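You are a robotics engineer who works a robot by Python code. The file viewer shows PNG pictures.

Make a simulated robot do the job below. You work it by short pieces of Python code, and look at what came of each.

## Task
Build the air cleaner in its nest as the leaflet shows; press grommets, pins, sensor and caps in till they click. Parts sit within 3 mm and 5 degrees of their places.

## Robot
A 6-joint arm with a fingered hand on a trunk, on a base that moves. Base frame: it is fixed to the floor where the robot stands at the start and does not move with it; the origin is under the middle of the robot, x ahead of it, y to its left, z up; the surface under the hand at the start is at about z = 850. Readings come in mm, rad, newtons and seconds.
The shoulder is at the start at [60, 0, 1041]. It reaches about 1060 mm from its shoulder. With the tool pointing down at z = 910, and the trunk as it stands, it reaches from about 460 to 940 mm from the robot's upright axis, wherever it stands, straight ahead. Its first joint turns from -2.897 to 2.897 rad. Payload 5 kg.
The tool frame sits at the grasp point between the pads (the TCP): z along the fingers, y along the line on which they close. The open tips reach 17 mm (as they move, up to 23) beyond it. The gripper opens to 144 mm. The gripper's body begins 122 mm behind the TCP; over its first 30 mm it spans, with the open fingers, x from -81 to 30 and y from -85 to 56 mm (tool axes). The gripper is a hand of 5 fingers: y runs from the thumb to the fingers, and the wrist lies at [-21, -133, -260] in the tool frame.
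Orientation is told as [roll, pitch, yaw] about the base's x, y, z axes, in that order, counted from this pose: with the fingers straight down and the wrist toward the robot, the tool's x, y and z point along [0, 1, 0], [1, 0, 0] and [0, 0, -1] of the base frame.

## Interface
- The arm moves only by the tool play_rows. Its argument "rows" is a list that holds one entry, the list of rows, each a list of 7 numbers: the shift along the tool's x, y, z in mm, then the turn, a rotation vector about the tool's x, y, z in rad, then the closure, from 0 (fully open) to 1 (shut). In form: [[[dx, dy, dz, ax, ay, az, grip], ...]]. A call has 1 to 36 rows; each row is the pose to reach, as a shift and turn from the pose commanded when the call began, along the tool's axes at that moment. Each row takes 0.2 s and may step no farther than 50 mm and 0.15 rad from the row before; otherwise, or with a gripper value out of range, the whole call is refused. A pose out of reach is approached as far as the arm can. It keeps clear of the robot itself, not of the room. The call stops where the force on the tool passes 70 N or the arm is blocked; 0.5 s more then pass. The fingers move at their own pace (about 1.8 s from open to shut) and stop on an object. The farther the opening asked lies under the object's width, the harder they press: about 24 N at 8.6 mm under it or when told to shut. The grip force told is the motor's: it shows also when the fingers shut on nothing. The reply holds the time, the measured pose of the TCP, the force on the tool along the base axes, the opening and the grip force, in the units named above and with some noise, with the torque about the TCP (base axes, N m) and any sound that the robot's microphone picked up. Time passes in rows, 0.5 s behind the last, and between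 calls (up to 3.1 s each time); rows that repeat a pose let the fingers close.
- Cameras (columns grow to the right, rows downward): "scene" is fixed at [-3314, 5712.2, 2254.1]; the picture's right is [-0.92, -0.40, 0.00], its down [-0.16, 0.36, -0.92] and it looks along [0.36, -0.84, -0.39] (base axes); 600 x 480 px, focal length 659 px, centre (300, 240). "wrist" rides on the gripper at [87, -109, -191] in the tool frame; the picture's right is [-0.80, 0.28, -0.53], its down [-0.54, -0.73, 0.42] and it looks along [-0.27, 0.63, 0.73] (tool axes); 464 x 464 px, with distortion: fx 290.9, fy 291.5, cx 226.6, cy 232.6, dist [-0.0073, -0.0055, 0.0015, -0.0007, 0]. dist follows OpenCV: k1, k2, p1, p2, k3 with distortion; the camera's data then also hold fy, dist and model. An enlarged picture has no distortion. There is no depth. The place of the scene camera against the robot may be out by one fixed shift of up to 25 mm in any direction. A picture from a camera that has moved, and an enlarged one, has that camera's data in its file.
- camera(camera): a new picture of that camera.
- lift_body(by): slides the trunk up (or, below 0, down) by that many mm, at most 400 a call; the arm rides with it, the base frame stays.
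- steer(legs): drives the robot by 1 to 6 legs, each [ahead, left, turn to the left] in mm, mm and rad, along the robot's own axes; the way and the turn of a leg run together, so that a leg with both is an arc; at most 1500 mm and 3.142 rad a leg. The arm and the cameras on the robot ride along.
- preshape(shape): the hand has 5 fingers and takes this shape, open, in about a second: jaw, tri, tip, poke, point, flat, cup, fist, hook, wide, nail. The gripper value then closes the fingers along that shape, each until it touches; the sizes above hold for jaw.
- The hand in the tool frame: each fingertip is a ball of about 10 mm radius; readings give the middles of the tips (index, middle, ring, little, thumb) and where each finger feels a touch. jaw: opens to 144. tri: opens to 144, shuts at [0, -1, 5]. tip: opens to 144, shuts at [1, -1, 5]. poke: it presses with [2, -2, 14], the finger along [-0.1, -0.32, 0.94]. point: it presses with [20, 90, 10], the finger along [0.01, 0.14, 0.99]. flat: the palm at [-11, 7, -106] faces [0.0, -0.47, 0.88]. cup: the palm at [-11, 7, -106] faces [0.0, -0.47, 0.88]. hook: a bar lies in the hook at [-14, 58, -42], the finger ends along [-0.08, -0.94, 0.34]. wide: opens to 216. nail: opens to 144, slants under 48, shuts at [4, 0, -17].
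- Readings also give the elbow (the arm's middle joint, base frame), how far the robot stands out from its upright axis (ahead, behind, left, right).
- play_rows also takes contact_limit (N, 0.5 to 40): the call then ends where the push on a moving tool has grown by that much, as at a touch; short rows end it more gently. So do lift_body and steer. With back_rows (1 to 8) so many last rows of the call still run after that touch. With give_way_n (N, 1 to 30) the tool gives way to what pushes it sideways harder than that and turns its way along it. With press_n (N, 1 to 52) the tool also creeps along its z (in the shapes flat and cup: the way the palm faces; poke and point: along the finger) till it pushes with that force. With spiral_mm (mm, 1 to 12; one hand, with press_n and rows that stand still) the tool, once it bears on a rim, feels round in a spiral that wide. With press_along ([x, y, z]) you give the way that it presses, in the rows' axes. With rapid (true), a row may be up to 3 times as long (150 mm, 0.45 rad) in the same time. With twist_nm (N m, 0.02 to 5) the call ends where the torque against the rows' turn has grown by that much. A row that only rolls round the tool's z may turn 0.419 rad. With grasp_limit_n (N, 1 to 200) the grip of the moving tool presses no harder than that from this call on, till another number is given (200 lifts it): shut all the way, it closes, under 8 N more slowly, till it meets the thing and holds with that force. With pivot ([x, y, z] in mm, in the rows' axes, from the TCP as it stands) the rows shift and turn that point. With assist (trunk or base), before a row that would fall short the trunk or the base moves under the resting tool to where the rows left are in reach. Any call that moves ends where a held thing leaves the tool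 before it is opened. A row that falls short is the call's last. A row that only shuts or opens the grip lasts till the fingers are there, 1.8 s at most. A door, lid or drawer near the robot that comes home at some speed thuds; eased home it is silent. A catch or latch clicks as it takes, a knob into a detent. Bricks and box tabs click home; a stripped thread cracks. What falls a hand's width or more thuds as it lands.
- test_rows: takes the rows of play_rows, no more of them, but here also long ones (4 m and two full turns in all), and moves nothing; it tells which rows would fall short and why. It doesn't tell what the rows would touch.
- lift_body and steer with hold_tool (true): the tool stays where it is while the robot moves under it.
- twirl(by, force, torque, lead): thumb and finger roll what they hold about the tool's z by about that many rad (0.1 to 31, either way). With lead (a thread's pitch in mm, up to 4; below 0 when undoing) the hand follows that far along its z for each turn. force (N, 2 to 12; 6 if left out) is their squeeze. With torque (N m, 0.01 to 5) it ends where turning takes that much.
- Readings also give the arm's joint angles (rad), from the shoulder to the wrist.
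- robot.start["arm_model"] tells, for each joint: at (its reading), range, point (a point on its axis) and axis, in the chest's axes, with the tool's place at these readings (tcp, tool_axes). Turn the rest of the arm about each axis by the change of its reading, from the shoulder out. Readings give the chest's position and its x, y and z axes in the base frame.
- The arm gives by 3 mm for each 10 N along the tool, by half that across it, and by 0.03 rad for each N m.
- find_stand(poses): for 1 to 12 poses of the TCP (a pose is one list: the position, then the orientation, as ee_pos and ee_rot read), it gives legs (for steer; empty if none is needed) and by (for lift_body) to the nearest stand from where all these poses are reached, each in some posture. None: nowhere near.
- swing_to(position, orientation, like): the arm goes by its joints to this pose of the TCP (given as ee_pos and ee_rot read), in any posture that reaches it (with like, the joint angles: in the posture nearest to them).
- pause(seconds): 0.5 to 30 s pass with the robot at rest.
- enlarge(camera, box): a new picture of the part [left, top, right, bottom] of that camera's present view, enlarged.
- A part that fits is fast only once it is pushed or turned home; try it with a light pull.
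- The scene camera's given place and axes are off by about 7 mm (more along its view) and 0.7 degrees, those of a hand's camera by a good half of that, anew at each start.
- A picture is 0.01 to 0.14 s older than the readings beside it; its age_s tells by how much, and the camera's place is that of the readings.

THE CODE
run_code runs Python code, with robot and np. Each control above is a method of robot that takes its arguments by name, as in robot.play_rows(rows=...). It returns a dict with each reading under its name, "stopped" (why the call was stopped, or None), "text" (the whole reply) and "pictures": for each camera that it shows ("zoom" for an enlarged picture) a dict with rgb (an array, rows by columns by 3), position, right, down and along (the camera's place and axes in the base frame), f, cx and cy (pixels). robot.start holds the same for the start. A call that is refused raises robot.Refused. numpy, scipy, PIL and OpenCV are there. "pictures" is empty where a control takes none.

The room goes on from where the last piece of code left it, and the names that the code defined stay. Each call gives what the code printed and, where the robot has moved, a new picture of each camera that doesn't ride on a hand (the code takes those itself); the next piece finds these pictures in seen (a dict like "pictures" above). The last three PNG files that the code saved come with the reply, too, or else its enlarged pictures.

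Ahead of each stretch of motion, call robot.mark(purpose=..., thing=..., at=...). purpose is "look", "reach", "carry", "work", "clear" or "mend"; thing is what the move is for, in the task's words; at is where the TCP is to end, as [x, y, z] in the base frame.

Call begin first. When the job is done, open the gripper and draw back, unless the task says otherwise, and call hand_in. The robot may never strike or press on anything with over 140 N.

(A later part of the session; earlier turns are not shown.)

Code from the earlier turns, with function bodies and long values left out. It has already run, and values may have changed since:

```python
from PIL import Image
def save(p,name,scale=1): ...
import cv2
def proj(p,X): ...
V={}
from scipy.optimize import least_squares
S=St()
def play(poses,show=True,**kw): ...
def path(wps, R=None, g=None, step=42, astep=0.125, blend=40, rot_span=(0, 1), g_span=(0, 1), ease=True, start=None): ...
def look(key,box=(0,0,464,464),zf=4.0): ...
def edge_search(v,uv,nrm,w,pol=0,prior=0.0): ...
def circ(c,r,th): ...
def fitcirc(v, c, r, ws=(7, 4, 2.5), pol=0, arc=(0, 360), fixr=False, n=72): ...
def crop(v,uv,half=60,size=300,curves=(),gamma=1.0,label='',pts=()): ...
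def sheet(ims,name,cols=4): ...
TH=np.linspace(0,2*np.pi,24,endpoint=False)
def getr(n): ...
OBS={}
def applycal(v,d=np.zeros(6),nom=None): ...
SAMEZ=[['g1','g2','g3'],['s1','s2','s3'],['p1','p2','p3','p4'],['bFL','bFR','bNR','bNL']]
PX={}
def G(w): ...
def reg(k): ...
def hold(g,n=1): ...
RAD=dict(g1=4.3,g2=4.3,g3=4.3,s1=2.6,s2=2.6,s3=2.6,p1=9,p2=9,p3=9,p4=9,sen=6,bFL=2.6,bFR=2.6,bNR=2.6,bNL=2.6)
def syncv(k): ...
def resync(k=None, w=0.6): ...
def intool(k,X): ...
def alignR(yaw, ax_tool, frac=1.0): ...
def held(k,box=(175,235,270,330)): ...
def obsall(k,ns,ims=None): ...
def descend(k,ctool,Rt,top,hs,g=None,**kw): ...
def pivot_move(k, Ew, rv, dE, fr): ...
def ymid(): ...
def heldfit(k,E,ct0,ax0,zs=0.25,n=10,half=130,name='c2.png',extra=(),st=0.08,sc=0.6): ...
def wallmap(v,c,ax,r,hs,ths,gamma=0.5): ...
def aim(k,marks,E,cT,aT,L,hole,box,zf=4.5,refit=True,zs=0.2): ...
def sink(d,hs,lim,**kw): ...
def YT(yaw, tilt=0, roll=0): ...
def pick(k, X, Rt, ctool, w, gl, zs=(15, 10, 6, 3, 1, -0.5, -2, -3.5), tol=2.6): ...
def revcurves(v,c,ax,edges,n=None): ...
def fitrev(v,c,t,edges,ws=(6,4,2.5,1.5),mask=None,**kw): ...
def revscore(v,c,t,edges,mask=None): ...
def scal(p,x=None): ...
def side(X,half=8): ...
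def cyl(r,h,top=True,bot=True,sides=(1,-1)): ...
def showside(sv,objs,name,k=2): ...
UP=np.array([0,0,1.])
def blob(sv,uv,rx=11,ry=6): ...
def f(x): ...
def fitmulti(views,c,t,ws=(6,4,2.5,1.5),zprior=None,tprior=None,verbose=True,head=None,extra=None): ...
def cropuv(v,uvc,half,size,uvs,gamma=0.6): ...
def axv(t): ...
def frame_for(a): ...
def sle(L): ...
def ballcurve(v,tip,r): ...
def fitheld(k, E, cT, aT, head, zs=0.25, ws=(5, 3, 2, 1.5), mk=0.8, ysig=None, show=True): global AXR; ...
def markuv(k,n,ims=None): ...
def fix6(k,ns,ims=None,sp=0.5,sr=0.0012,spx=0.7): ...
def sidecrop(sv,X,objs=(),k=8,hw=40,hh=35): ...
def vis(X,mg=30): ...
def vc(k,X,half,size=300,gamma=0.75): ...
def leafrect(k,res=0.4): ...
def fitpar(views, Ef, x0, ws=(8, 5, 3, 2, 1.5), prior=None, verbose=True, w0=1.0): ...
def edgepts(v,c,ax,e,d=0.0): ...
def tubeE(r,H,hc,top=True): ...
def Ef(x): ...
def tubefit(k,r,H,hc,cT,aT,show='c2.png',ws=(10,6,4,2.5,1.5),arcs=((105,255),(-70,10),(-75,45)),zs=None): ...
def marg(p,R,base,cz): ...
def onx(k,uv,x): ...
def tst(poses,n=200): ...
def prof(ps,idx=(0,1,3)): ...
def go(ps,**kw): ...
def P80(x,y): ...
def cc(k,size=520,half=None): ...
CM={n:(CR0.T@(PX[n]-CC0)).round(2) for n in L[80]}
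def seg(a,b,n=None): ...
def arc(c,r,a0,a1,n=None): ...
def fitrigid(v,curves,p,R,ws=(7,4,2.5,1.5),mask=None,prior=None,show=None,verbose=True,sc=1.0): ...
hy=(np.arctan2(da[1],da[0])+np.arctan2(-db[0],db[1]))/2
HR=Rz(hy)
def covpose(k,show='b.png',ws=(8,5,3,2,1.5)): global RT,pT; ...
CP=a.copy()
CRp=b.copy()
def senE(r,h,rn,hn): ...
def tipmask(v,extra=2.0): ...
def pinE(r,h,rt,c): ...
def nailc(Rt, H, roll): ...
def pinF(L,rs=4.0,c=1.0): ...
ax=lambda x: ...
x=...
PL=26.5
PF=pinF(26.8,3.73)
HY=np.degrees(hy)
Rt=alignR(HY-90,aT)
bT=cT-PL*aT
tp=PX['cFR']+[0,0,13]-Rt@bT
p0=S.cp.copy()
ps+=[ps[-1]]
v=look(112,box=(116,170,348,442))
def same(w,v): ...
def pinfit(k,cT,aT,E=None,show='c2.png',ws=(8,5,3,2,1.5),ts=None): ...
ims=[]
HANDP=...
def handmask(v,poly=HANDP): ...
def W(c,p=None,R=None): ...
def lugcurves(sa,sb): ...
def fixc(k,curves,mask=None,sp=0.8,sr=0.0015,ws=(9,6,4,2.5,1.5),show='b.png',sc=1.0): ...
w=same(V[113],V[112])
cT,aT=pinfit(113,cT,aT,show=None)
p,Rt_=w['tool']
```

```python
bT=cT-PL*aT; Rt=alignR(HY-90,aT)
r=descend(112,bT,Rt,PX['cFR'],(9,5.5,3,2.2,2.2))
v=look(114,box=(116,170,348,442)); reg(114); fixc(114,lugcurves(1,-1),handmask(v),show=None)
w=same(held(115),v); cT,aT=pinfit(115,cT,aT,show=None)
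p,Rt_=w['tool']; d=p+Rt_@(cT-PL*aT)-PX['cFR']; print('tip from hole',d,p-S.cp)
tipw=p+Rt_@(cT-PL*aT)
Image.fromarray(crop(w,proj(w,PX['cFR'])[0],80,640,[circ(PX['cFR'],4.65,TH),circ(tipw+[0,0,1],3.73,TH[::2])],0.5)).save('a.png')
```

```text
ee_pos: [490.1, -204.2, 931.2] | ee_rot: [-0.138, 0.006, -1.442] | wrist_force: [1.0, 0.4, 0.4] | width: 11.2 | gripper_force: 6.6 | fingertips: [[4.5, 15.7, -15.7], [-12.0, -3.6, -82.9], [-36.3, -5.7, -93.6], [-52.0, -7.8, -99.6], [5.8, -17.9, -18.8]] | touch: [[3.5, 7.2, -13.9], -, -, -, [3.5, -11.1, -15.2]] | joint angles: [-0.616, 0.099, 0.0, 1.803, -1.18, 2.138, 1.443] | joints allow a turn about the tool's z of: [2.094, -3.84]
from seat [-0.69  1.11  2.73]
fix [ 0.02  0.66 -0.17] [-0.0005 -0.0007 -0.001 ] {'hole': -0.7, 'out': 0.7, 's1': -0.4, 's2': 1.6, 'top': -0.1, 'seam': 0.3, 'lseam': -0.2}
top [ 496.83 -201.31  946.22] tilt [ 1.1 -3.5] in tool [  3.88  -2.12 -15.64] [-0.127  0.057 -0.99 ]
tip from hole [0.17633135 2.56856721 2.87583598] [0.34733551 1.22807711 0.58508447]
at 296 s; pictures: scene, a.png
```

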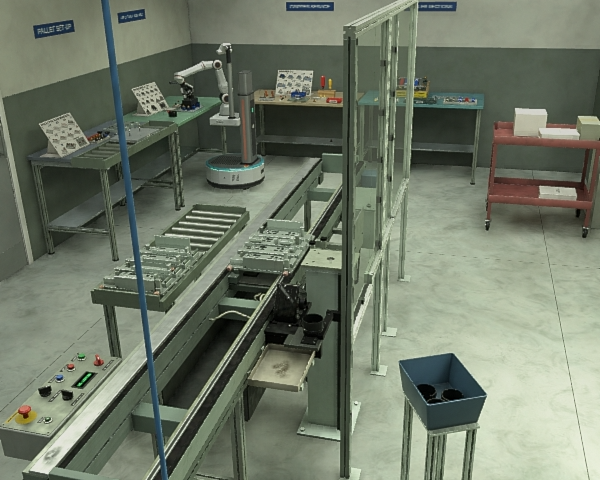

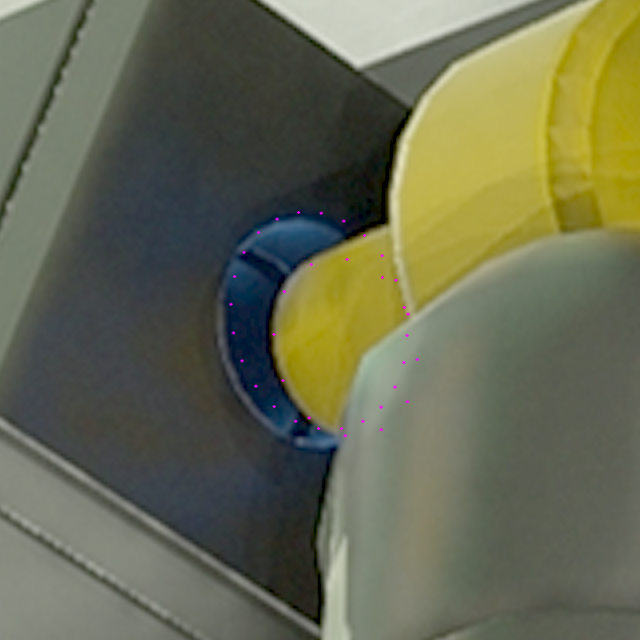

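```python
w=V[115]
for r_ in (4.65,5.0):
    c,rr,e=fitcirc(w,PX['cFR'],r_,ws=(10,6,3,2),arc=(-100,75),fixr=True); print(r_,(c-PX['cFR']).round(2),e)
c,rr,e=fitcirc(w,PX['cFR'],4.8,ws=(10,6,3,2),arc=(-110,85)); print(rr,(c-PX['cFR']).round(2),e)
c1,a1=pinfit(115,np.array([3.6,-2.36,-15.57]),np.array([-0.139,-0.004,-0.99]),ws=(14,10,6,4,2,1.5),show='c2.png')
Image.fromarray(np.hstack([crop(V[k],np.array([235,265]),130,520,(),0.6) for k in (111,113,115)])).save('a.png')
print([(V[k]['f'],V[k]['cx'],V[k]['cy']) for k in (111,113,115)])
```

```text
4.65 [-2.42 -0.48  0.  ] 0.0887916838850149
5.0 [-0.24  0.35  0.  ] 0.06947766784268694
4.442719537171613 [0.47 0.53 0.  ] 0.07863092014950279
top [ 496.83 -201.31  946.22] tilt [ 1.1 -3.5] in tool [  3.88  -2.11 -15.64] [-0.127  0.057 -0.99 ]
[(1420.816842105263, 252.02526315789473, -11.722105263157923), (1420.816842105263, 252.02526315789473, -11.722105263157923), (1420.816842105263, 252.02526315789473, -11.722105263157923)]
at 296 s; pictures: c2.png, a.png
```

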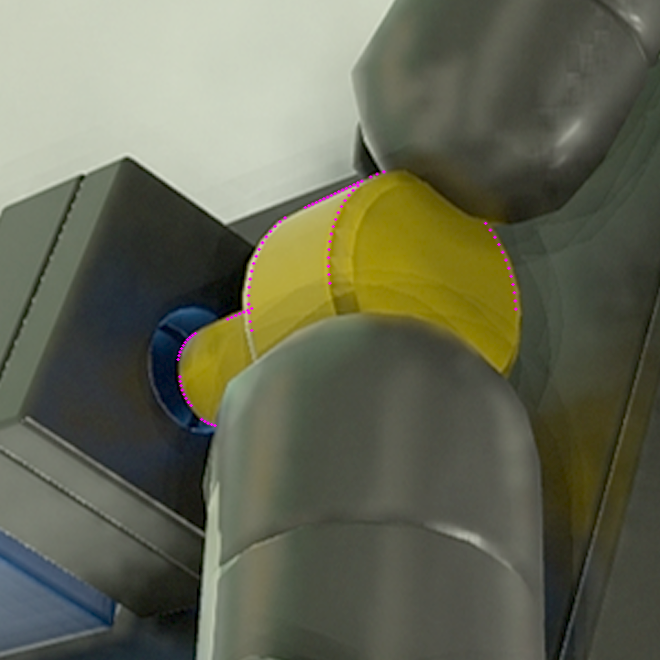

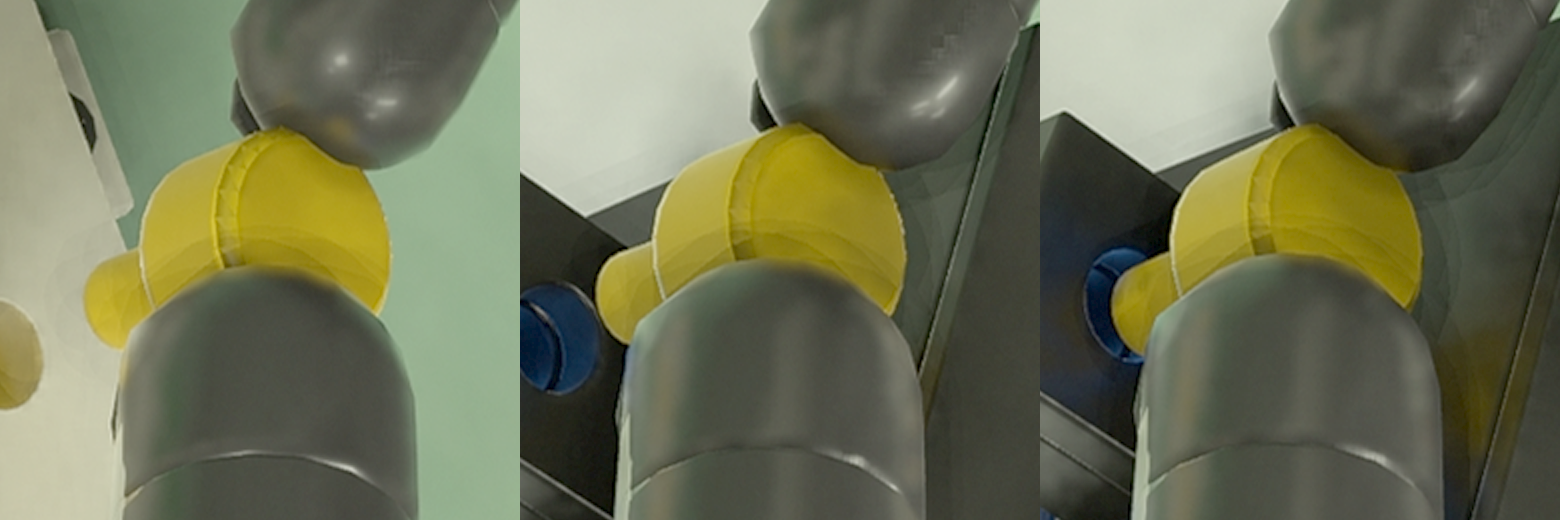

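```python
bT=cT-PL*aT; Rt=alignR(HY-90,aT); tgt=PX['cFR']+[-0.15,0.3,0]
off=V[114]['tool'][0]-S.cp
r=descend(114,bT,Rt,tgt,(2.6,1.8,0.5,-1,-3,-5,-7,-8),contact_limit=3)
v=look(116,box=(116,170,348,442)); reg(116); fixc(116,lugcurves(1,-1),handmask(v),show=None)
w=same(held(117),v); cT,aT=pinfit(117,cT,aT,E=PF[:6],ts=0.1)
p,Rt_=w['tool']; d=p+Rt_@(cT-PL*aT)-PX['cFR']; print('tip from hole',d,p-S.cp)
```

```text
ee_pos: [489.6, -206.8, 924.5] | ee_rot: [-0.136, -0.051, -1.431] | wrist_force: [1.4, 1.1, 1.0] | width: 9.0 | gripper_force: 6.2 | fingertips: [[5.1, 13.1, -15.3], [-12.0, -3.6, -82.9], [-36.3, -5.7, -93.6], [-52.0, -7.8, -99.6], [3.7, -17.8, -17.8]] | touch: [[4.2, 7.4, -11.8], -, -, -, [5.9, -10.7, -8.8]] | joint angles: [-0.644, 0.122, 0.0, 1.808, -1.232, 2.164, 1.457] | joints allow a turn about the tool's z of: [2.094, -3.84] | stopped in row 7: the force on the tool changed by as much as was asked; the commanded pose now lies on the row's line, as far along as the tool got
from seat [-1.03 -1.09 -4.02]
fix [ 0.8  0.7 -0.1] [ 0.0003 -0.0007 -0.0002] {'hole': None, 'out': -0.3, 's1': 0.1, 's2': -0.1, 'top': -0.6, 'seam': 0.5, 'lseam': 0.5}
top [ 496.32 -201.93  939.19] tilt [-1.9 -3.7] in tool [  4.23  -2.41 -15.32] [-0.175  0.111 -0.978]
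tip from hole [ 1.03867933  2.06022572 -4.14118811] [0.96361823 0.86909609 0.21942564]
at 298 s; pictures: scene, c2.png
```

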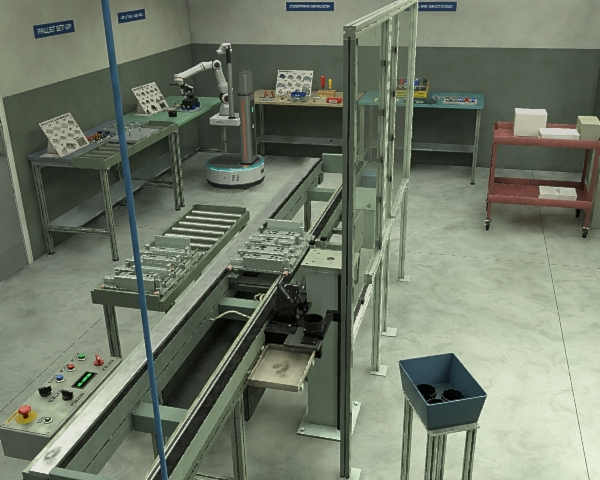

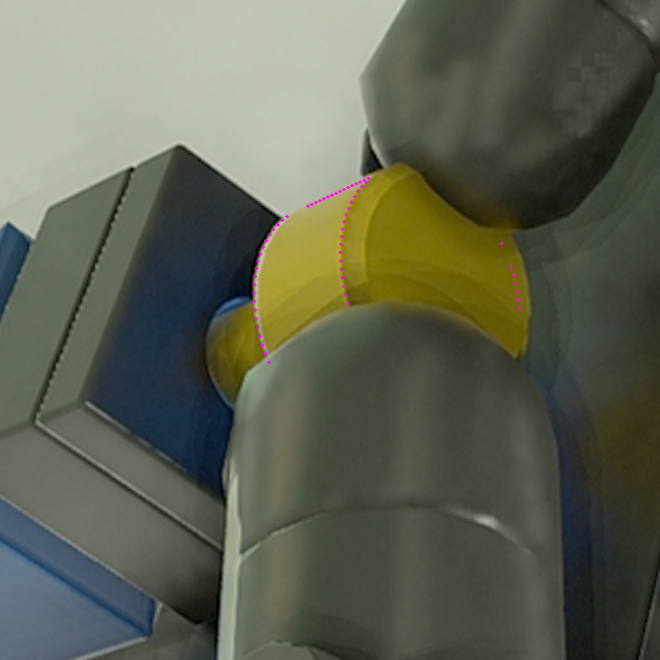

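```python
robot.mark(purpose='work',thing='yellow pin',at=[496,-205,914])
syncv(116); p0=S.cp.copy(); sh=np.array([0.5,0.5,0])
r=play([(p0+sh+[0,0,0.5],S.cR,1.0)]+[(p0+sh+[0,0,-h],S.cR,1.0) for h in (0.3,1.3,2.5,3.5,4)],contact_limit=4)
v=look(118,box=(116,170,348,442)); reg(118); fixc(118,lugcurves(1,-1),handmask(v),show=None)
w=same(held(119),v); p,Rt_=w['tool']; print(p)
def pinseat(k,hole,z0,E=None,show='c2.png',sxy=0.4,st=0.03):
    w=V[k]; ax=lambda x:np.r_[x[3:5],1]/np.linalg.norm(np.r_[x[3:5],1]); E=E or PF[:6]
    x=fitpar([(w,tipmask(w,0.8))],lambda x:[(x[:3],ax(x),E)],np.r_[hole[:2],z0,0,0],ws=(16,10,6,4,2,1.5),prior=lambda y:np.r_[(y[:2]-y[3:5]*(y[2]-hole[2]+3)-hole[:2])/sxy,y[3:5]/st],verbose=False)
    if show: Image.fromarray(cropuv(w,proj(w,x[:3]-[0,0,10])[0],150*w['f']/1420,600,fitpar.used[0],0.6)).save(show)
    print('top',(x[:3]-hole).round(2),'tilt',np.degrees(x[3:5]).round(1),'in tool',intool(k,x[:3])); return x[:3]
X=pinseat(119,PX['cFR'],p[2]+13)
```

```text
ee_pos: [489.5, -206.5, 924.9] | ee_rot: [-0.136, -0.051, -1.431] | wrist_force: [0.4, 0.6, -1.0] | width: 8.9 | gripper_force: 5.9 | fingertips: [[5.1, 13.1, -15.3], [-12.0, -3.6, -82.9], [-36.3, -5.7, -93.6], [-52.0, -7.8, -99.6], [3.7, -17.8, -17.8]] | touch: [[4.1, 7.2, -10.7], -, -, -, [3.8, -11.0, -8.7]] | joint angles: [-0.644, 0.126, 0.0, 1.806, -1.232, 2.162, 1.457] | joints allow a turn about the tool's z of: [2.094, -3.84] | stopped in row 5: the force on the tool changed by as much as was asked; the commanded pose now lies on the row's line, as far along as the tool got
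fix [ 1.03  0.7  -0.43] [-0.     -0.0006 -0.0004] {'hole': None, 'out': -0.3, 's1': -1.0, 's2': 0.1, 'top': -0.3, 'seam': 0.5, 'lseam': 0.4}
[ 491.31983911 -205.53563034  924.41595015]
top [ 0.29  0.15 21.17] tilt [-0.  -0.3] in tool [  3.65  -1.97 -14.4 ]
at 299 s; pictures: scene, c2.png
```

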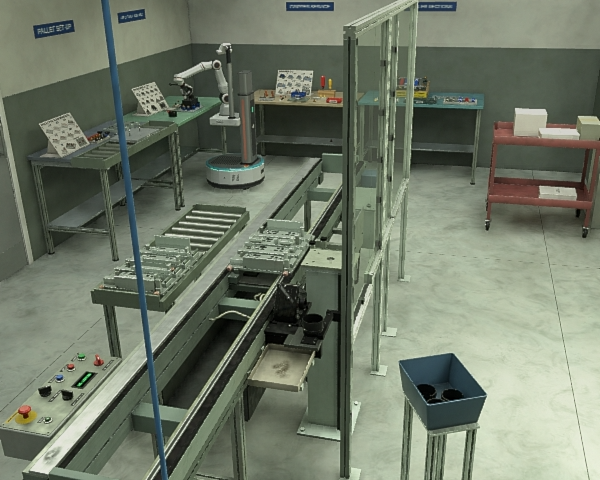

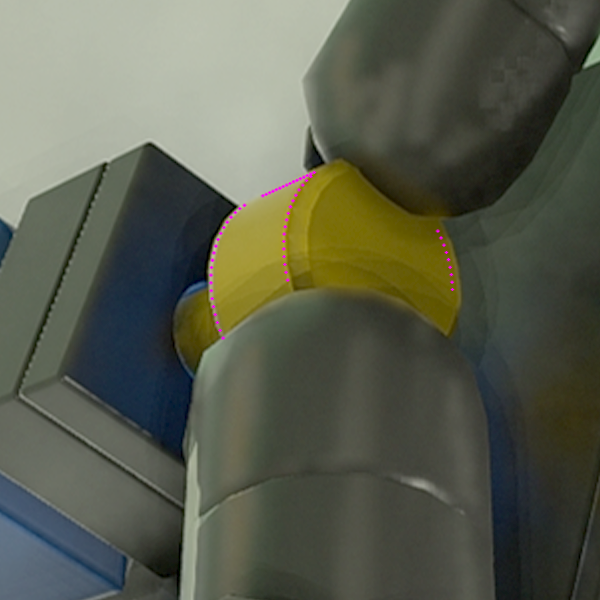

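```python
r=play(hold(1.0,4),press_n=5,press_along=[float(q) for q in S.cR.T@[0,0,-1]])
print(r['ft_torque'],r.get('sound'))
v=look(120,box=(116,170,348,442)); reg(120); fixc(120,lugcurves(1,-1),handmask(v),show=None)
w=same(held(121),v); p,Rt_=w['tool']; print(p); X=pinseat(121,PX['cFR'],p[2]+14)
```

```text
ee_pos: [489.7, -206.0, 924.7] | ee_rot: [-0.133, -0.051, -1.429] | wrist_force: [1.6, 1.0, 4.6] | mean force: [0.61, 0.74, 3.86] | width: 9.6 | gripper_force: 6.2 | fingertips: [[5.1, 13.3, -14.6], [-12.0, -3.6, -82.9], [-36.3, -5.7, -93.6], [-52.0, -7.8, -99.6], [3.7, -17.8, -17.8]] | touch: [[3.9, 8.0, -10.9], -, -, -, [4.4, -10.4, -8.9]] | joint angles: [-0.644, 0.126, 0.0, 1.81, -1.229, 2.155, 1.463] | joints allow a turn about the tool's z of: [2.094, -3.84]
[0.04, 0.02, -0.05] None
fix [ 0.79  1.03 -0.69] [-0.0002 -0.0006 -0.0006] {'hole': None, 'out': -0.3, 's1': -0.7, 's2': 0.6, 'top': -0.3, 'seam': 0.5, 'lseam': 0.4}
[ 491.32582061 -205.0417315   923.56586027]
top [ 0.46 -0.44 20.32] tilt [ 0.3 -1.6] in tool [  3.7   -0.87 -14.33]
at 300 s; pictures: scene, c2.png
```

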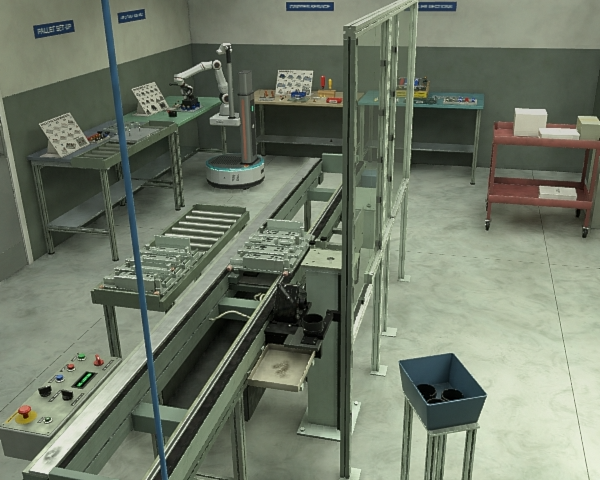

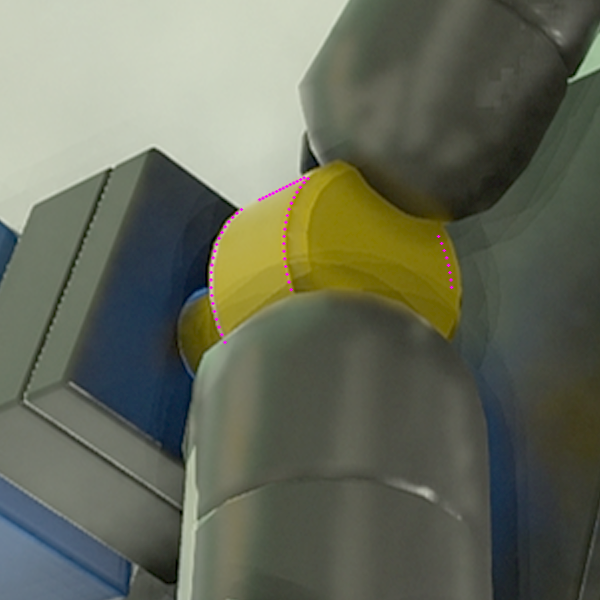

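```python
p0=S.cp.copy(); dn=[float(q) for q in S.cR.T@[0,0,-1]]
r=play([(p0+HR@[0,b,0],S.cR,1.0) for b in (0.8,1.6,2.4,2.8,2.8)],press_n=2.5,press_along=dn)
v=look(122,box=(116,170,348,442)); reg(122); fixc(122,lugcurves(1,-1),handmask(v),show=None)
w=same(held(123),v); p,Rt_=w['tool']; print(p); X=pinseat(123,PX['cFR'],p[2]+14,st=0.1)
```

```text
ee_pos: [490.0, -204.8, 924.6] | ee_rot: [-0.135, -0.051, -1.432] | wrist_force: [1.3, -1.7, 1.8] | width: 9.7 | gripper_force: 6.8 | fingertips: [[5.1, 13.3, -14.6], [-12.0, -3.6, -82.9], [-36.3, -5.7, -93.6], [-52.0, -7.8, -99.6], [3.7, -17.8, -17.8]] | touch: [[3.7, 8.3, -9.6], -, -, -, [6.0, -9.9, -10.4]] | joint angles: [-0.648, 0.127, 0.0, 1.806, -1.23, 2.161, 1.463] | joints allow a turn about the tool's z of: [2.094, -3.84]
fix [ 0.68  0.07 -0.44] [-0.0005 -0.0007 -0.0011] {'hole': None, 'out': -0.0, 's1': -0.5, 's2': 0.1, 'top': -0.0, 'seam': 0.6, 'lseam': 0.7}
[ 490.93347683 -204.40054372  924.00650345]
top [-0.82 -1.35 18.5 ] tilt [-2.2 -3.6] in tool [  2.9    0.42 -11.89]
at 302 s; pictures: scene, c2.png
```

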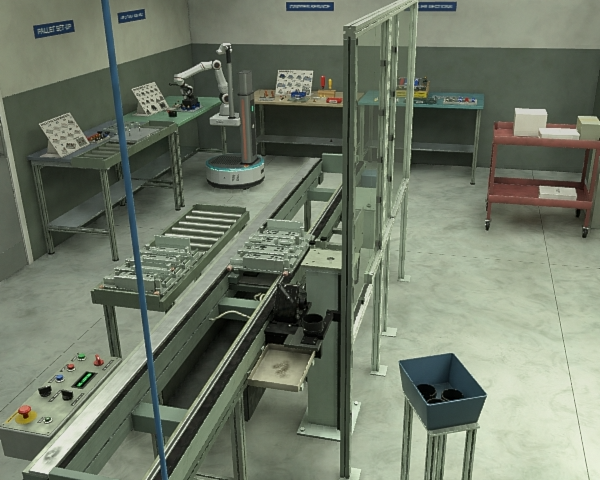

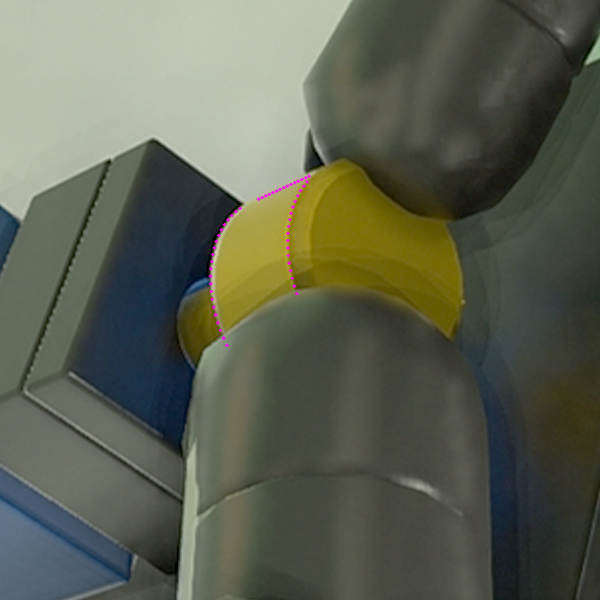

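```python
syncv(122); p0=S.cp.copy()+[0,-0.8,1.0]
r=play([(p0,S.cR,1.0)]+[(p0,S.cR,G(26))]*3)
v=look(124,box=(116,170,348,442)); reg(124); fixc(124,lugcurves(1,-1),handmask(v),show=None)
w=same(held(125),v); p,Rt_=w['tool']; print(p); save(w,'a.png',1.5)
```

```text
ee_pos: [489.5, -203.0, 925.5] | ee_rot: [-0.136, -0.054, -1.435] | wrist_force: [3.5, 1.1, 0.7] | mean force: [3.76, 0.53, 1.77] | width: 27.9 | gripper_force: 0.1 | fingertips: [[4.0, 24.3, -15.5], [-11.9, -5.4, -67.1], [-35.3, -9.4, -76.1], [-51.7, -11.7, -88.1], [3.1, -26.8, -18.2]] | touch: [-, -, [-44.4, -9.2, -56.9], -, [-12.1, -56.8, -26.3]] | joint angles: [-0.649, 0.131, 0.0, 1.801, -1.232, 2.168, 1.464] | joints allow a turn about the tool's z of: [2.094, -3.84]
fix [ 0.02 -0.71 -0.78] [-0.0012  0.0002 -0.0014] {'hole': None, 'out': 1.7, 's1': -0.1, 's2': 0.7, 'top': 0.6, 'seam': None, 'lseam': -0.6}
[ 490.00071898 -203.53077471  924.57909137]
at 304 s; pictures: scene, a.png
```

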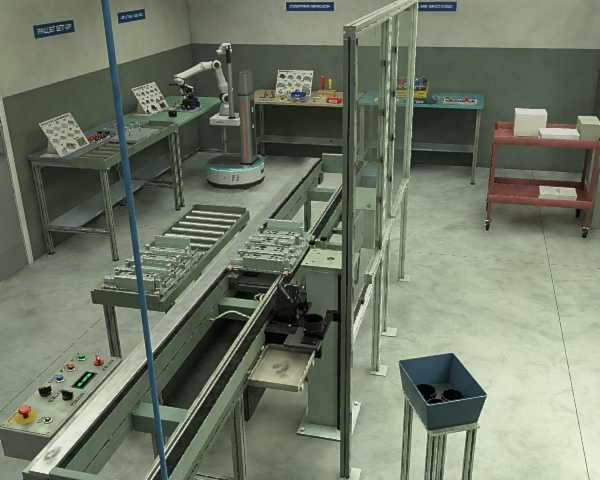

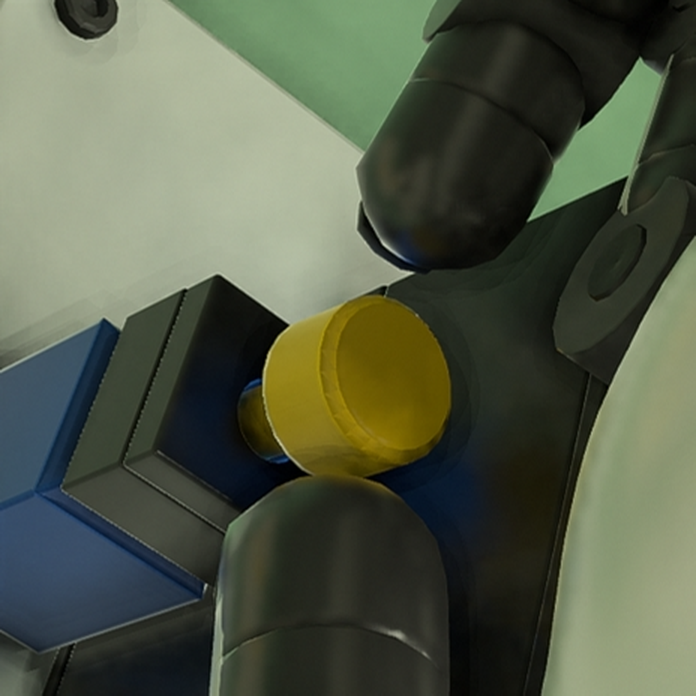

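```python
p0=S.cp.copy(); sh=HR@[3,0,0]
r=play([(p0+sh+[0,0,1],S.cR,G(26)),(p0+sh+[0,0,5],S.cR,G(26)),(p0+sh+[0,0,9],S.cR,G(26)),(p0+sh+[0,0,9],S.cR,G(26))])
v=look(126,box=(116,170,348,442)); reg(126); fixc(126,lugcurves(1,-1),handmask(v),sc=1.2)
w=same(held(127,box=(175,250,255,330)),v); p,Rt_=w['tool']; print(p)
PO=[('C',8.86,-1.2,0,360,60),('C',8.86,-10.3,-80,80,40),('L',8.86,-2.5,-9,-1),('L',8.86,-2.5,-9,1)]
X=pinseat(127,PX['cFR'],937,E=PO,st=0.2,sxy=0.5)
```

```text
ee_pos: [492.4, -203.7, 933.5] | ee_rot: [-0.131, -0.057, -1.431] | wrist_force: [1.1, -0.5, 0.2] | width: 26.2 | gripper_force: 0.2 | fingertips: [[4.0, 24.3, -15.5], [-11.9, -5.4, -67.1], [-34.7, -10.2, -78.8], [-51.7, -11.7, -88.1], [3.9, -25.7, -18.2]] | touch: [-, -, -, -, [-14.7, -55.1, -24.4]] | joint angles: [-0.649, 0.127, 0.0, 1.785, -1.257, 2.192, 1.436] | joints allow a turn about the tool's z of: [2.094, -3.84]
fix [ 0.99 -0.71 -0.98] [-0.0012  0.0001 -0.0015] {'hole': -0.4, 'out': -0.1, 's1': -0.2, 's2': 0.9, 'top': 1.2, 'seam': -0.0, 'lseam': 0.6}
[ 493.39568407 -204.57208724  932.25656658]
top [ 0.28  1.96 22.  ] tilt [0.3 3.1] in tool [ 2.67 -3.41 -7.26]
at 305 s; pictures: scene, b.png, c2.png
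```

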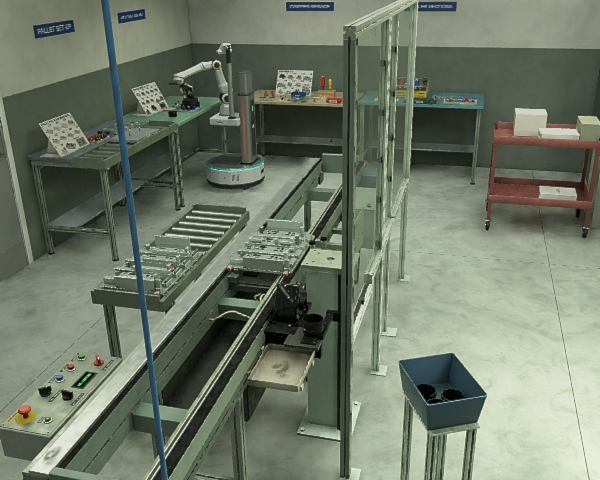

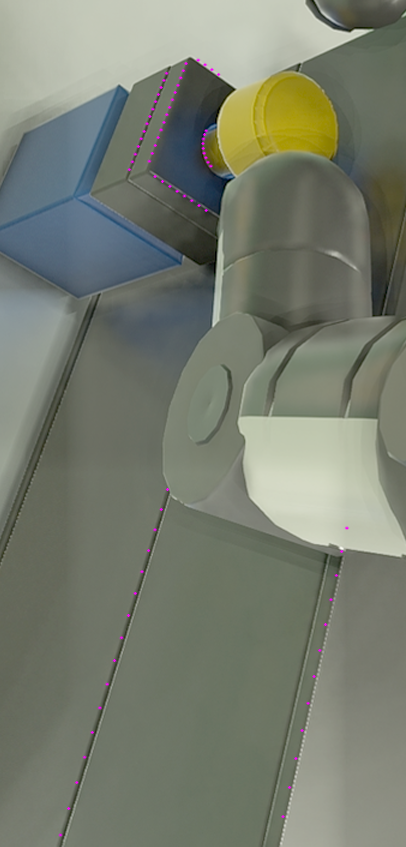

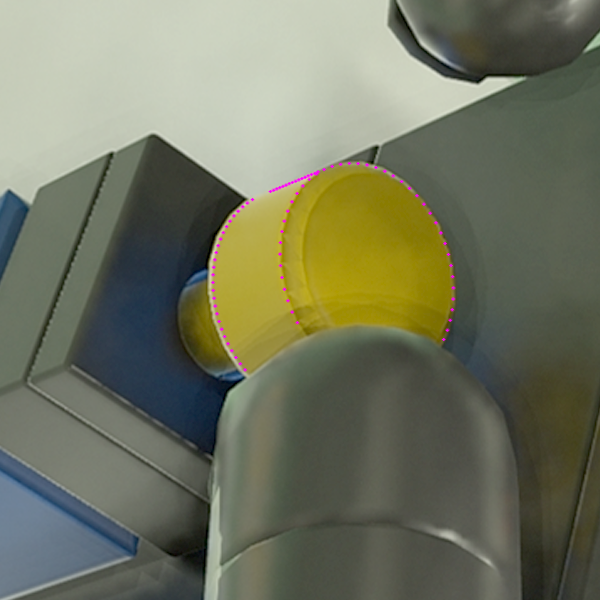

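```python
v=V[126]; u=proj(v,CP+CRp@[70,-55,-6])[0]/4+[116,170]; print(u)
z=robot.enlarge(camera='wrist',box=[int(u[0]-30),int(u[1]-32),int(u[0]+30),int(u[1]+28)])['pictures']['zoom']
a=(255*(np.array(z['rgb'])/255.)**0.45).astype(np.uint8)
b=crop(V[113],proj(V[113],CP+CRp@[70,-55,-6])[0],147,464,(),0.45)
Image.fromarray(cv2.resize(np.hstack([a,b]),None,fx=1.6,fy=1.6,interpolation=cv2.INTER_CUBIC)).save('a.png')
sv=side(PX['cFR']+[0,0,5],half=5); Image.fromarray(showside(sv,[(PX['cFR']+[0,0,20.7],UP,[(8.86,-1.2,0,360),(8.86,-10.3,0,360)])],None,2)[200:760,300:900]).save('b.png')
Image.fromarray(crop(V[113],proj(V[113],PX['cFR'])[0],45,720,(),0.45)).save('c.png')
```

```text
[194.62737336 299.4844116 ]
at 305 s; pictures: a.png, b.png, c.png
```

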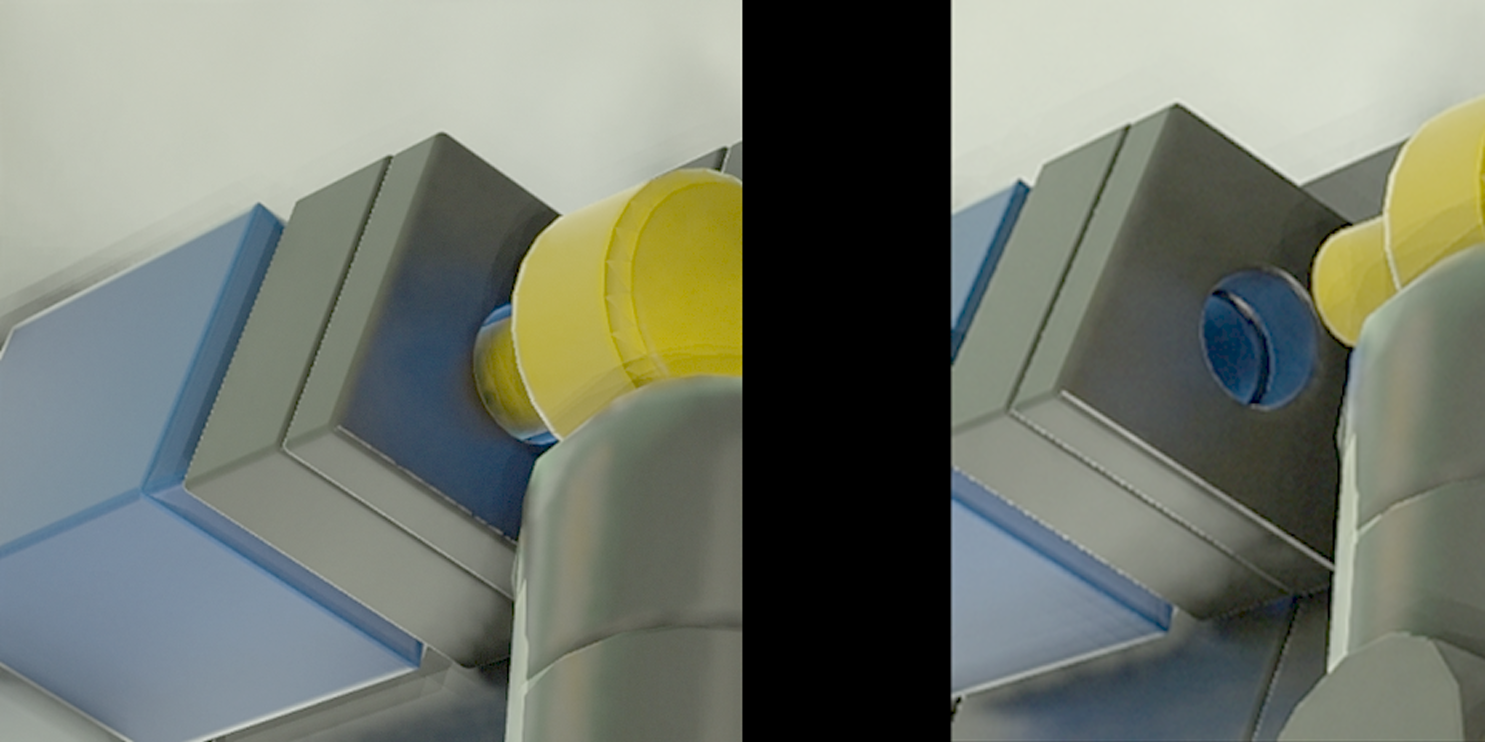

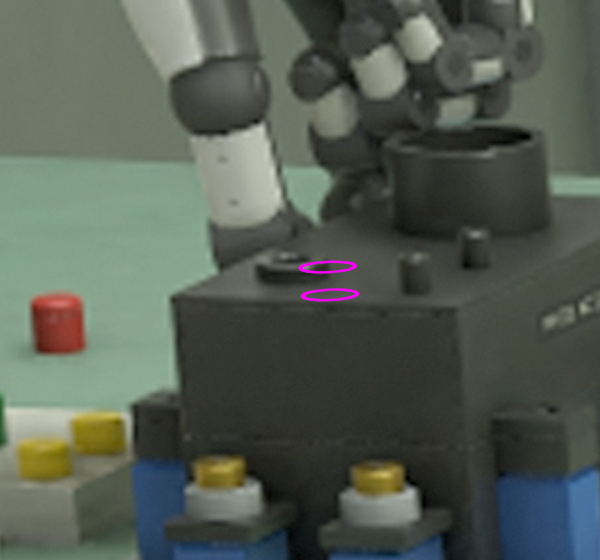

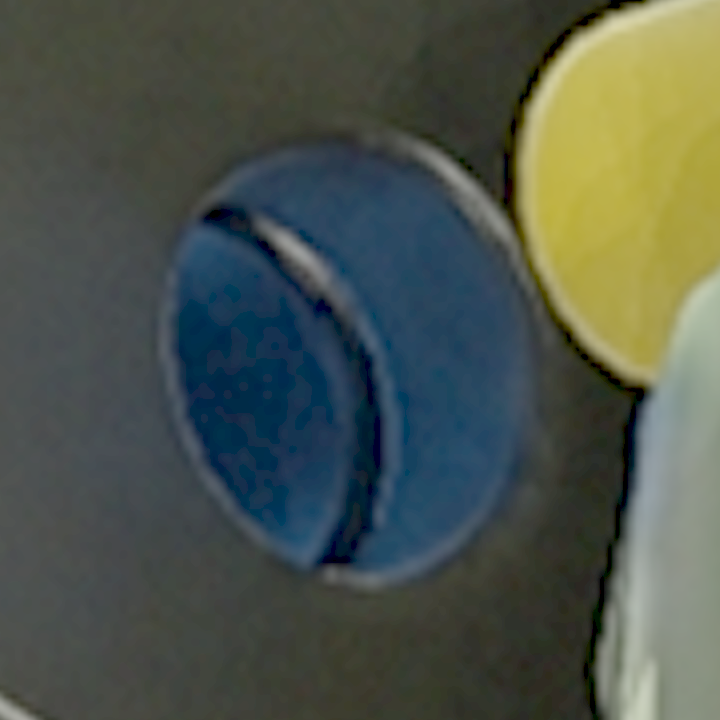

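```python
Rp=YT(HY-90,-1.5,21); cN=np.array([8.0,0,-5.3]); top=PX['cFR']+[0,0.3,20.7]
robot.mark(purpose='work',thing='yellow pin',at=[float(q) for q in (PX['cFR']+[0,0,10.3]-Rp@cN).round()])
syncv(126); p0=S.cp.copy(); t=top+[0,0,5]-Rp@cN; print(p0,t)
ps=path([p0+HR@[2,0,6],t+[0,0,1],t],R=Rp,g=1.0,step=6,astep=0.07,blend=3,g_span=(0.25,0.9)); ps+=[ps[-1]]*2
r=go(ps,grasp_limit_n=15)
v=look(128,box=(116,170,348,442)); reg(128); fixc(128,lugcurves(1,-1),handmask(v),show=None)
w=same(held(129),v); print(intool(128,top)); Image.fromarray((255*(w['rgb']/255.)**0.6).astype(np.uint8)).resize((700,700)).save('a.png')
```

```text
[ 493.39568407 -204.57208724  932.25656658] [ 486.89477282 -203.36454491  940.52065191]
ee_pos: [486.5, -202.4, 940.8] | ee_rot: [-0.361, -0.021, -1.424] | wrist_force: [-0.2, 0.4, 0.4] | mean force: [0.2, -0.19, 0.36] | width: 0.1 | gripper_force: 13.3 | fingertips: [[4.4, 7.9, -15.3], [-11.9, -5.6, -67.0], [-34.7, -10.2, -78.8], [-51.7, -11.7, -88.1], [2.8, -10.5, -17.9]] | joint angles: [-0.578, 0.232, 0.0, 1.644, -1.337, 2.431, 1.077] | joints allow a turn about the tool's z of: [0.349, -3.665]
8 rows; off [-0.4  1.   0.3]
fix [ 1.24 -0.3   0.04] [-0.001  -0.0013 -0.0014] {'hole': -0.2, 'out': 0.3, 's1': -0.5, 's2': 1.5, 'top': -0.3, 'seam': 0.7, 'lseam': 0.0}
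[9.02 0.44 0.05]
at 307 s; pictures: scene, a.png
```

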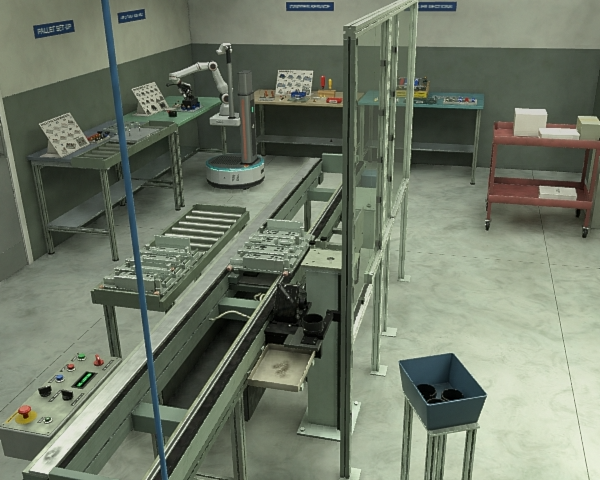

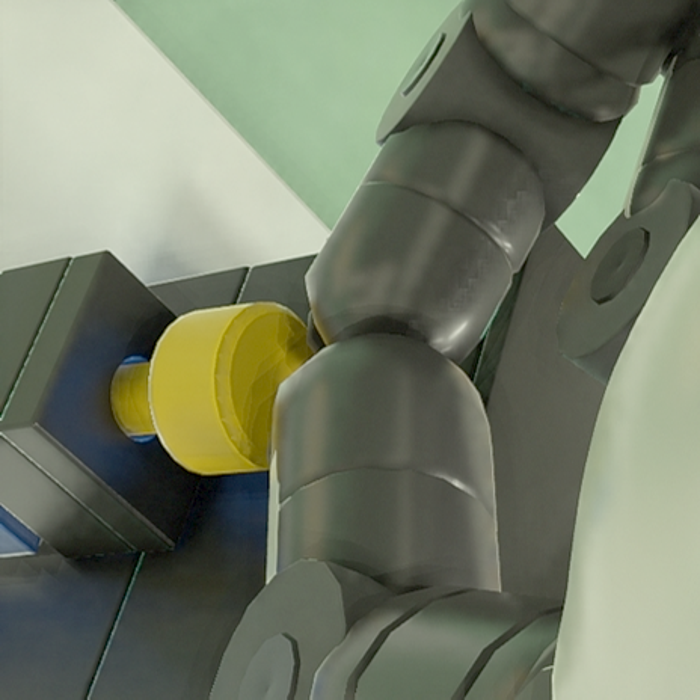

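```python
p0=S.cp.copy()+[-0.6,-0.6,0]
r=play([(p0+[0,0,-h],S.cR,1.0) for h in (2.5,4.5,6,7.5,9,10.5,12,13.5,15,16.5,18,19.5)],contact_limit=10); print(r['ft_torque'])
v=look(130,box=(116,170,348,442)); reg(130); fixc(130,lugcurves(1,-1),handmask(v),show=None)
w=same(held(131),v); p,Rt_=w['tool']; print('nails at',p+Rt_@cN-PX['cFR']); Image.fromarray((255*(w['rgb']/255.)**0.6).astype(np.uint8)).resize((700,700)).save('a.png')
```

```text
ee_pos: [486.7, -203.0, 932.0] | ee_rot: [-0.358, -0.021, -1.425] | wrist_force: [1.3, -0.7, 1.6] | width: 0.1 | gripper_force: 14.9 | fingertips: [[6.3, 5.7, -16.9], [-12.1, -2.9, -82.4], [-36.5, -6.3, -93.3], [-52.7, -7.9, -100.0], [2.6, -9.5, -17.3]] | touch: [-, -, -, -, [-14.5, -38.6, -21.9]] | joint angles: [-0.578, 0.236, 0.0, 1.662, -1.306, 2.388, 1.121] | joints allow a turn about the tool's z of: [0.349, -3.84] | stopped in row 10: the force on the tool changed by as much as was asked; the commanded pose now lies on the row's line, as far along as the tool got
[0.0, -0.02, -0.03]
fix [ 1.84 -0.5   0.02] [-0.0003 -0.0011 -0.0008] {'hole': -0.7, 'out': 0.3, 's1': -0.0, 's2': 1.8, 'top': -0.5, 'seam': 0.8, 'lseam': -0.2}
nails at [ 1.34429947  0.30437265 16.60492697]
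at 310 s; pictures: scene, a.png
```

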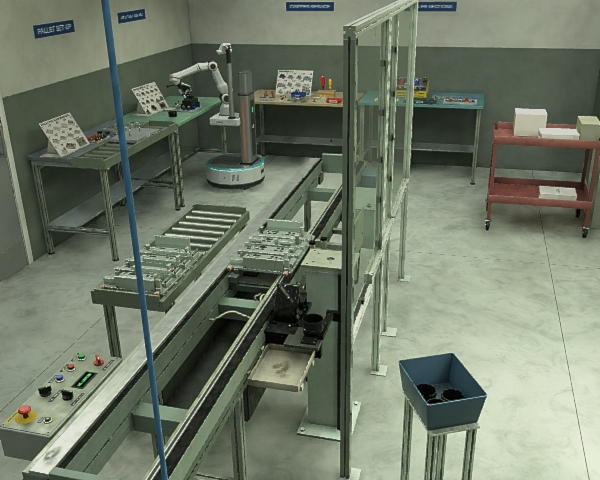

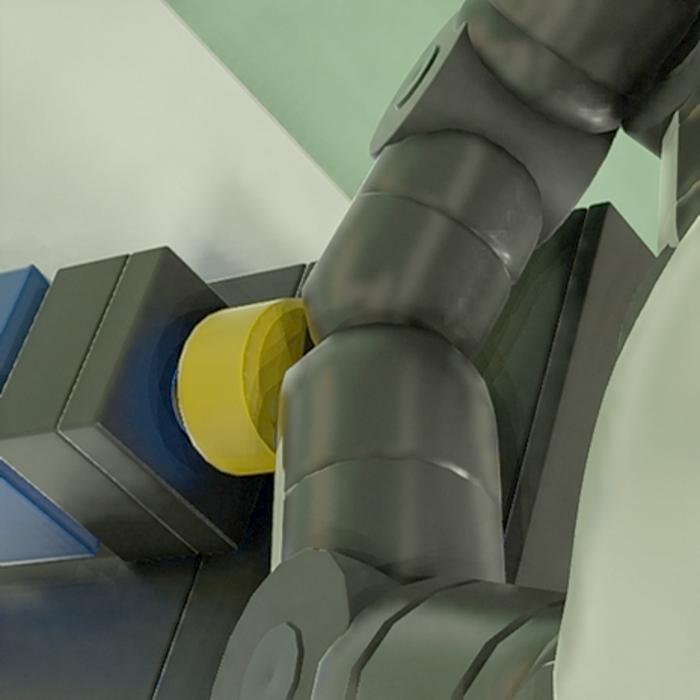

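```python
Rp=YT(HY-96,-1.5,21); p,Rt_=V[130]['tool']; N=S.cp+S.cR@cN+HR@[0.5,0,0]; R1=YT(HY-93,-1.5,21)
r=play([(N+[0,0,0.3]-R1@cN,R1,1.0)]+[(N+[0,0,-h]-Rp@cN,Rp,1.0) for h in (0,2,4,6,8,10,12,14,16)],contact_limit=22); print(r['ft_torque'])
v=look(132,box=(116,170,348,442)); reg(132); fixc(132,lugcurves(1,-1),handmask(v),show=None,sp=1.2)
w=same(held(133),v); p,Rt_=w['tool']; print('nails at',p+Rt_@cN-PX['cFR']); Image.fromarray((255*(w['rgb']/255.)**0.6).astype(np.uint8)).resize((700,700)).save('a.png')
```

```text
ee_pos: [486.5, -201.7, 925.9] | ee_rot: [-0.367, -0.026, -1.531] | wrist_force: [0.5, -1.1, 6.2] | width: 0.1 | gripper_force: 15.2 | fingertips: [[6.3, 5.7, -16.9], [-12.1, -2.9, -82.4], [-36.5, -6.3, -93.3], [-52.7, -7.9, -100.0], [2.7, -9.1, -18.8]] | joint angles: [-0.552, 0.272, 0.0, 1.632, -1.299, 2.45, 1.147] | joints allow a turn about the tool's z of: [0.349, -3.84] | heard: snap | stopped in row 10: the force on the tool changed by as much as was asked; the commanded pose now lies on the row's line, as far along as the tool got
[0.01, -0.05, -0.03]
fix [ 1.27 -0.64 -0.25] [-0.0011 -0.0006 -0.0011] {'hole': -0.5, 'out': -0.0, 's1': -0.3, 's2': 1.5, 'top': -0.1, 'seam': 1.3, 'lseam': -0.0}
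nails at [ 1.21091897  0.56976989 10.81460818]
at 312 s; pictures: scene, a.png
```

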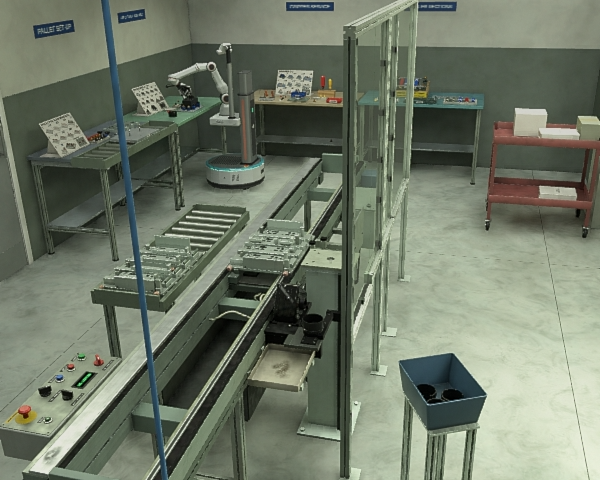

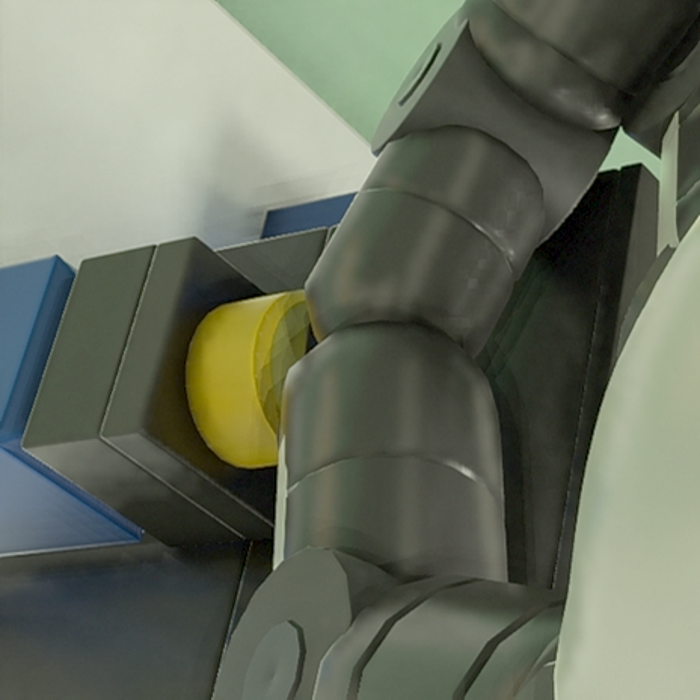

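```python
robot.mark(purpose='reach',thing='yellow pin',at=[595,-210,866])
syncv(132); p0=S.cp.copy()
Rt=YT(-50,-1.5,21); cB=np.array([3.4,-1.5,-16.5]); cT=cB+Rt.T@[0,0,10.3-12.0]; t=PX['p3']-Rt@cT; print(cT,t)
ps=path([p0+HR@[4,0,12],p0+HR@[45,0,14],t+[-4,0,40],t+[0,0,13]],R=Rt,g=G(28),step=30,astep=0.12,blend=18,rot_span=(0.2,0.85),g_span=(0.25,0.7)); ps+=[ps[-1]]
r=go(ps)
v=look(134,box=(76,180,308,412)); reg(134); save(v,'a.png'); fix6(134,['p1','p2','p3','sen'],sp=1,sr=0.002); print(intool(134,PX['p3']))
```

```text
[  4.00922551  -1.54154509 -14.91345713] [ 588.98510303 -217.54864988  866.52645953]
ee_pos: [585.3, -216.4, 876.7] | ee_rot: [-0.379, -0.022, -0.855] | wrist_force: [0.2, 0.3, 0.0] | width: 24.9 | gripper_force: 0.0 | fingertips: [[3.3, 23.9, -14.5], [-12.5, -5.8, -66.7], [-35.0, -9.8, -77.7], [-52.1, -12.0, -88.0], [3.4, -25.5, -17.5]] | joint angles: [-0.55, 0.304, 0.0, 1.716, -1.248, 1.81, 1.03] | joints allow a turn about the tool's z of: [0.873, -3.142]
11 rows; off [-3.7  1.1 -2.8]
fix [-0.38 -0.33 -0.24] [-0.0005 -0.0004 -0.0005] px [[0.0, 0.3], [-0.5, -0.4], [0.2, 0.1], [0.3, 0.1]]
[ 9.64  0.49 -6.64]
at 315 s; pictures: scene, a.png
```

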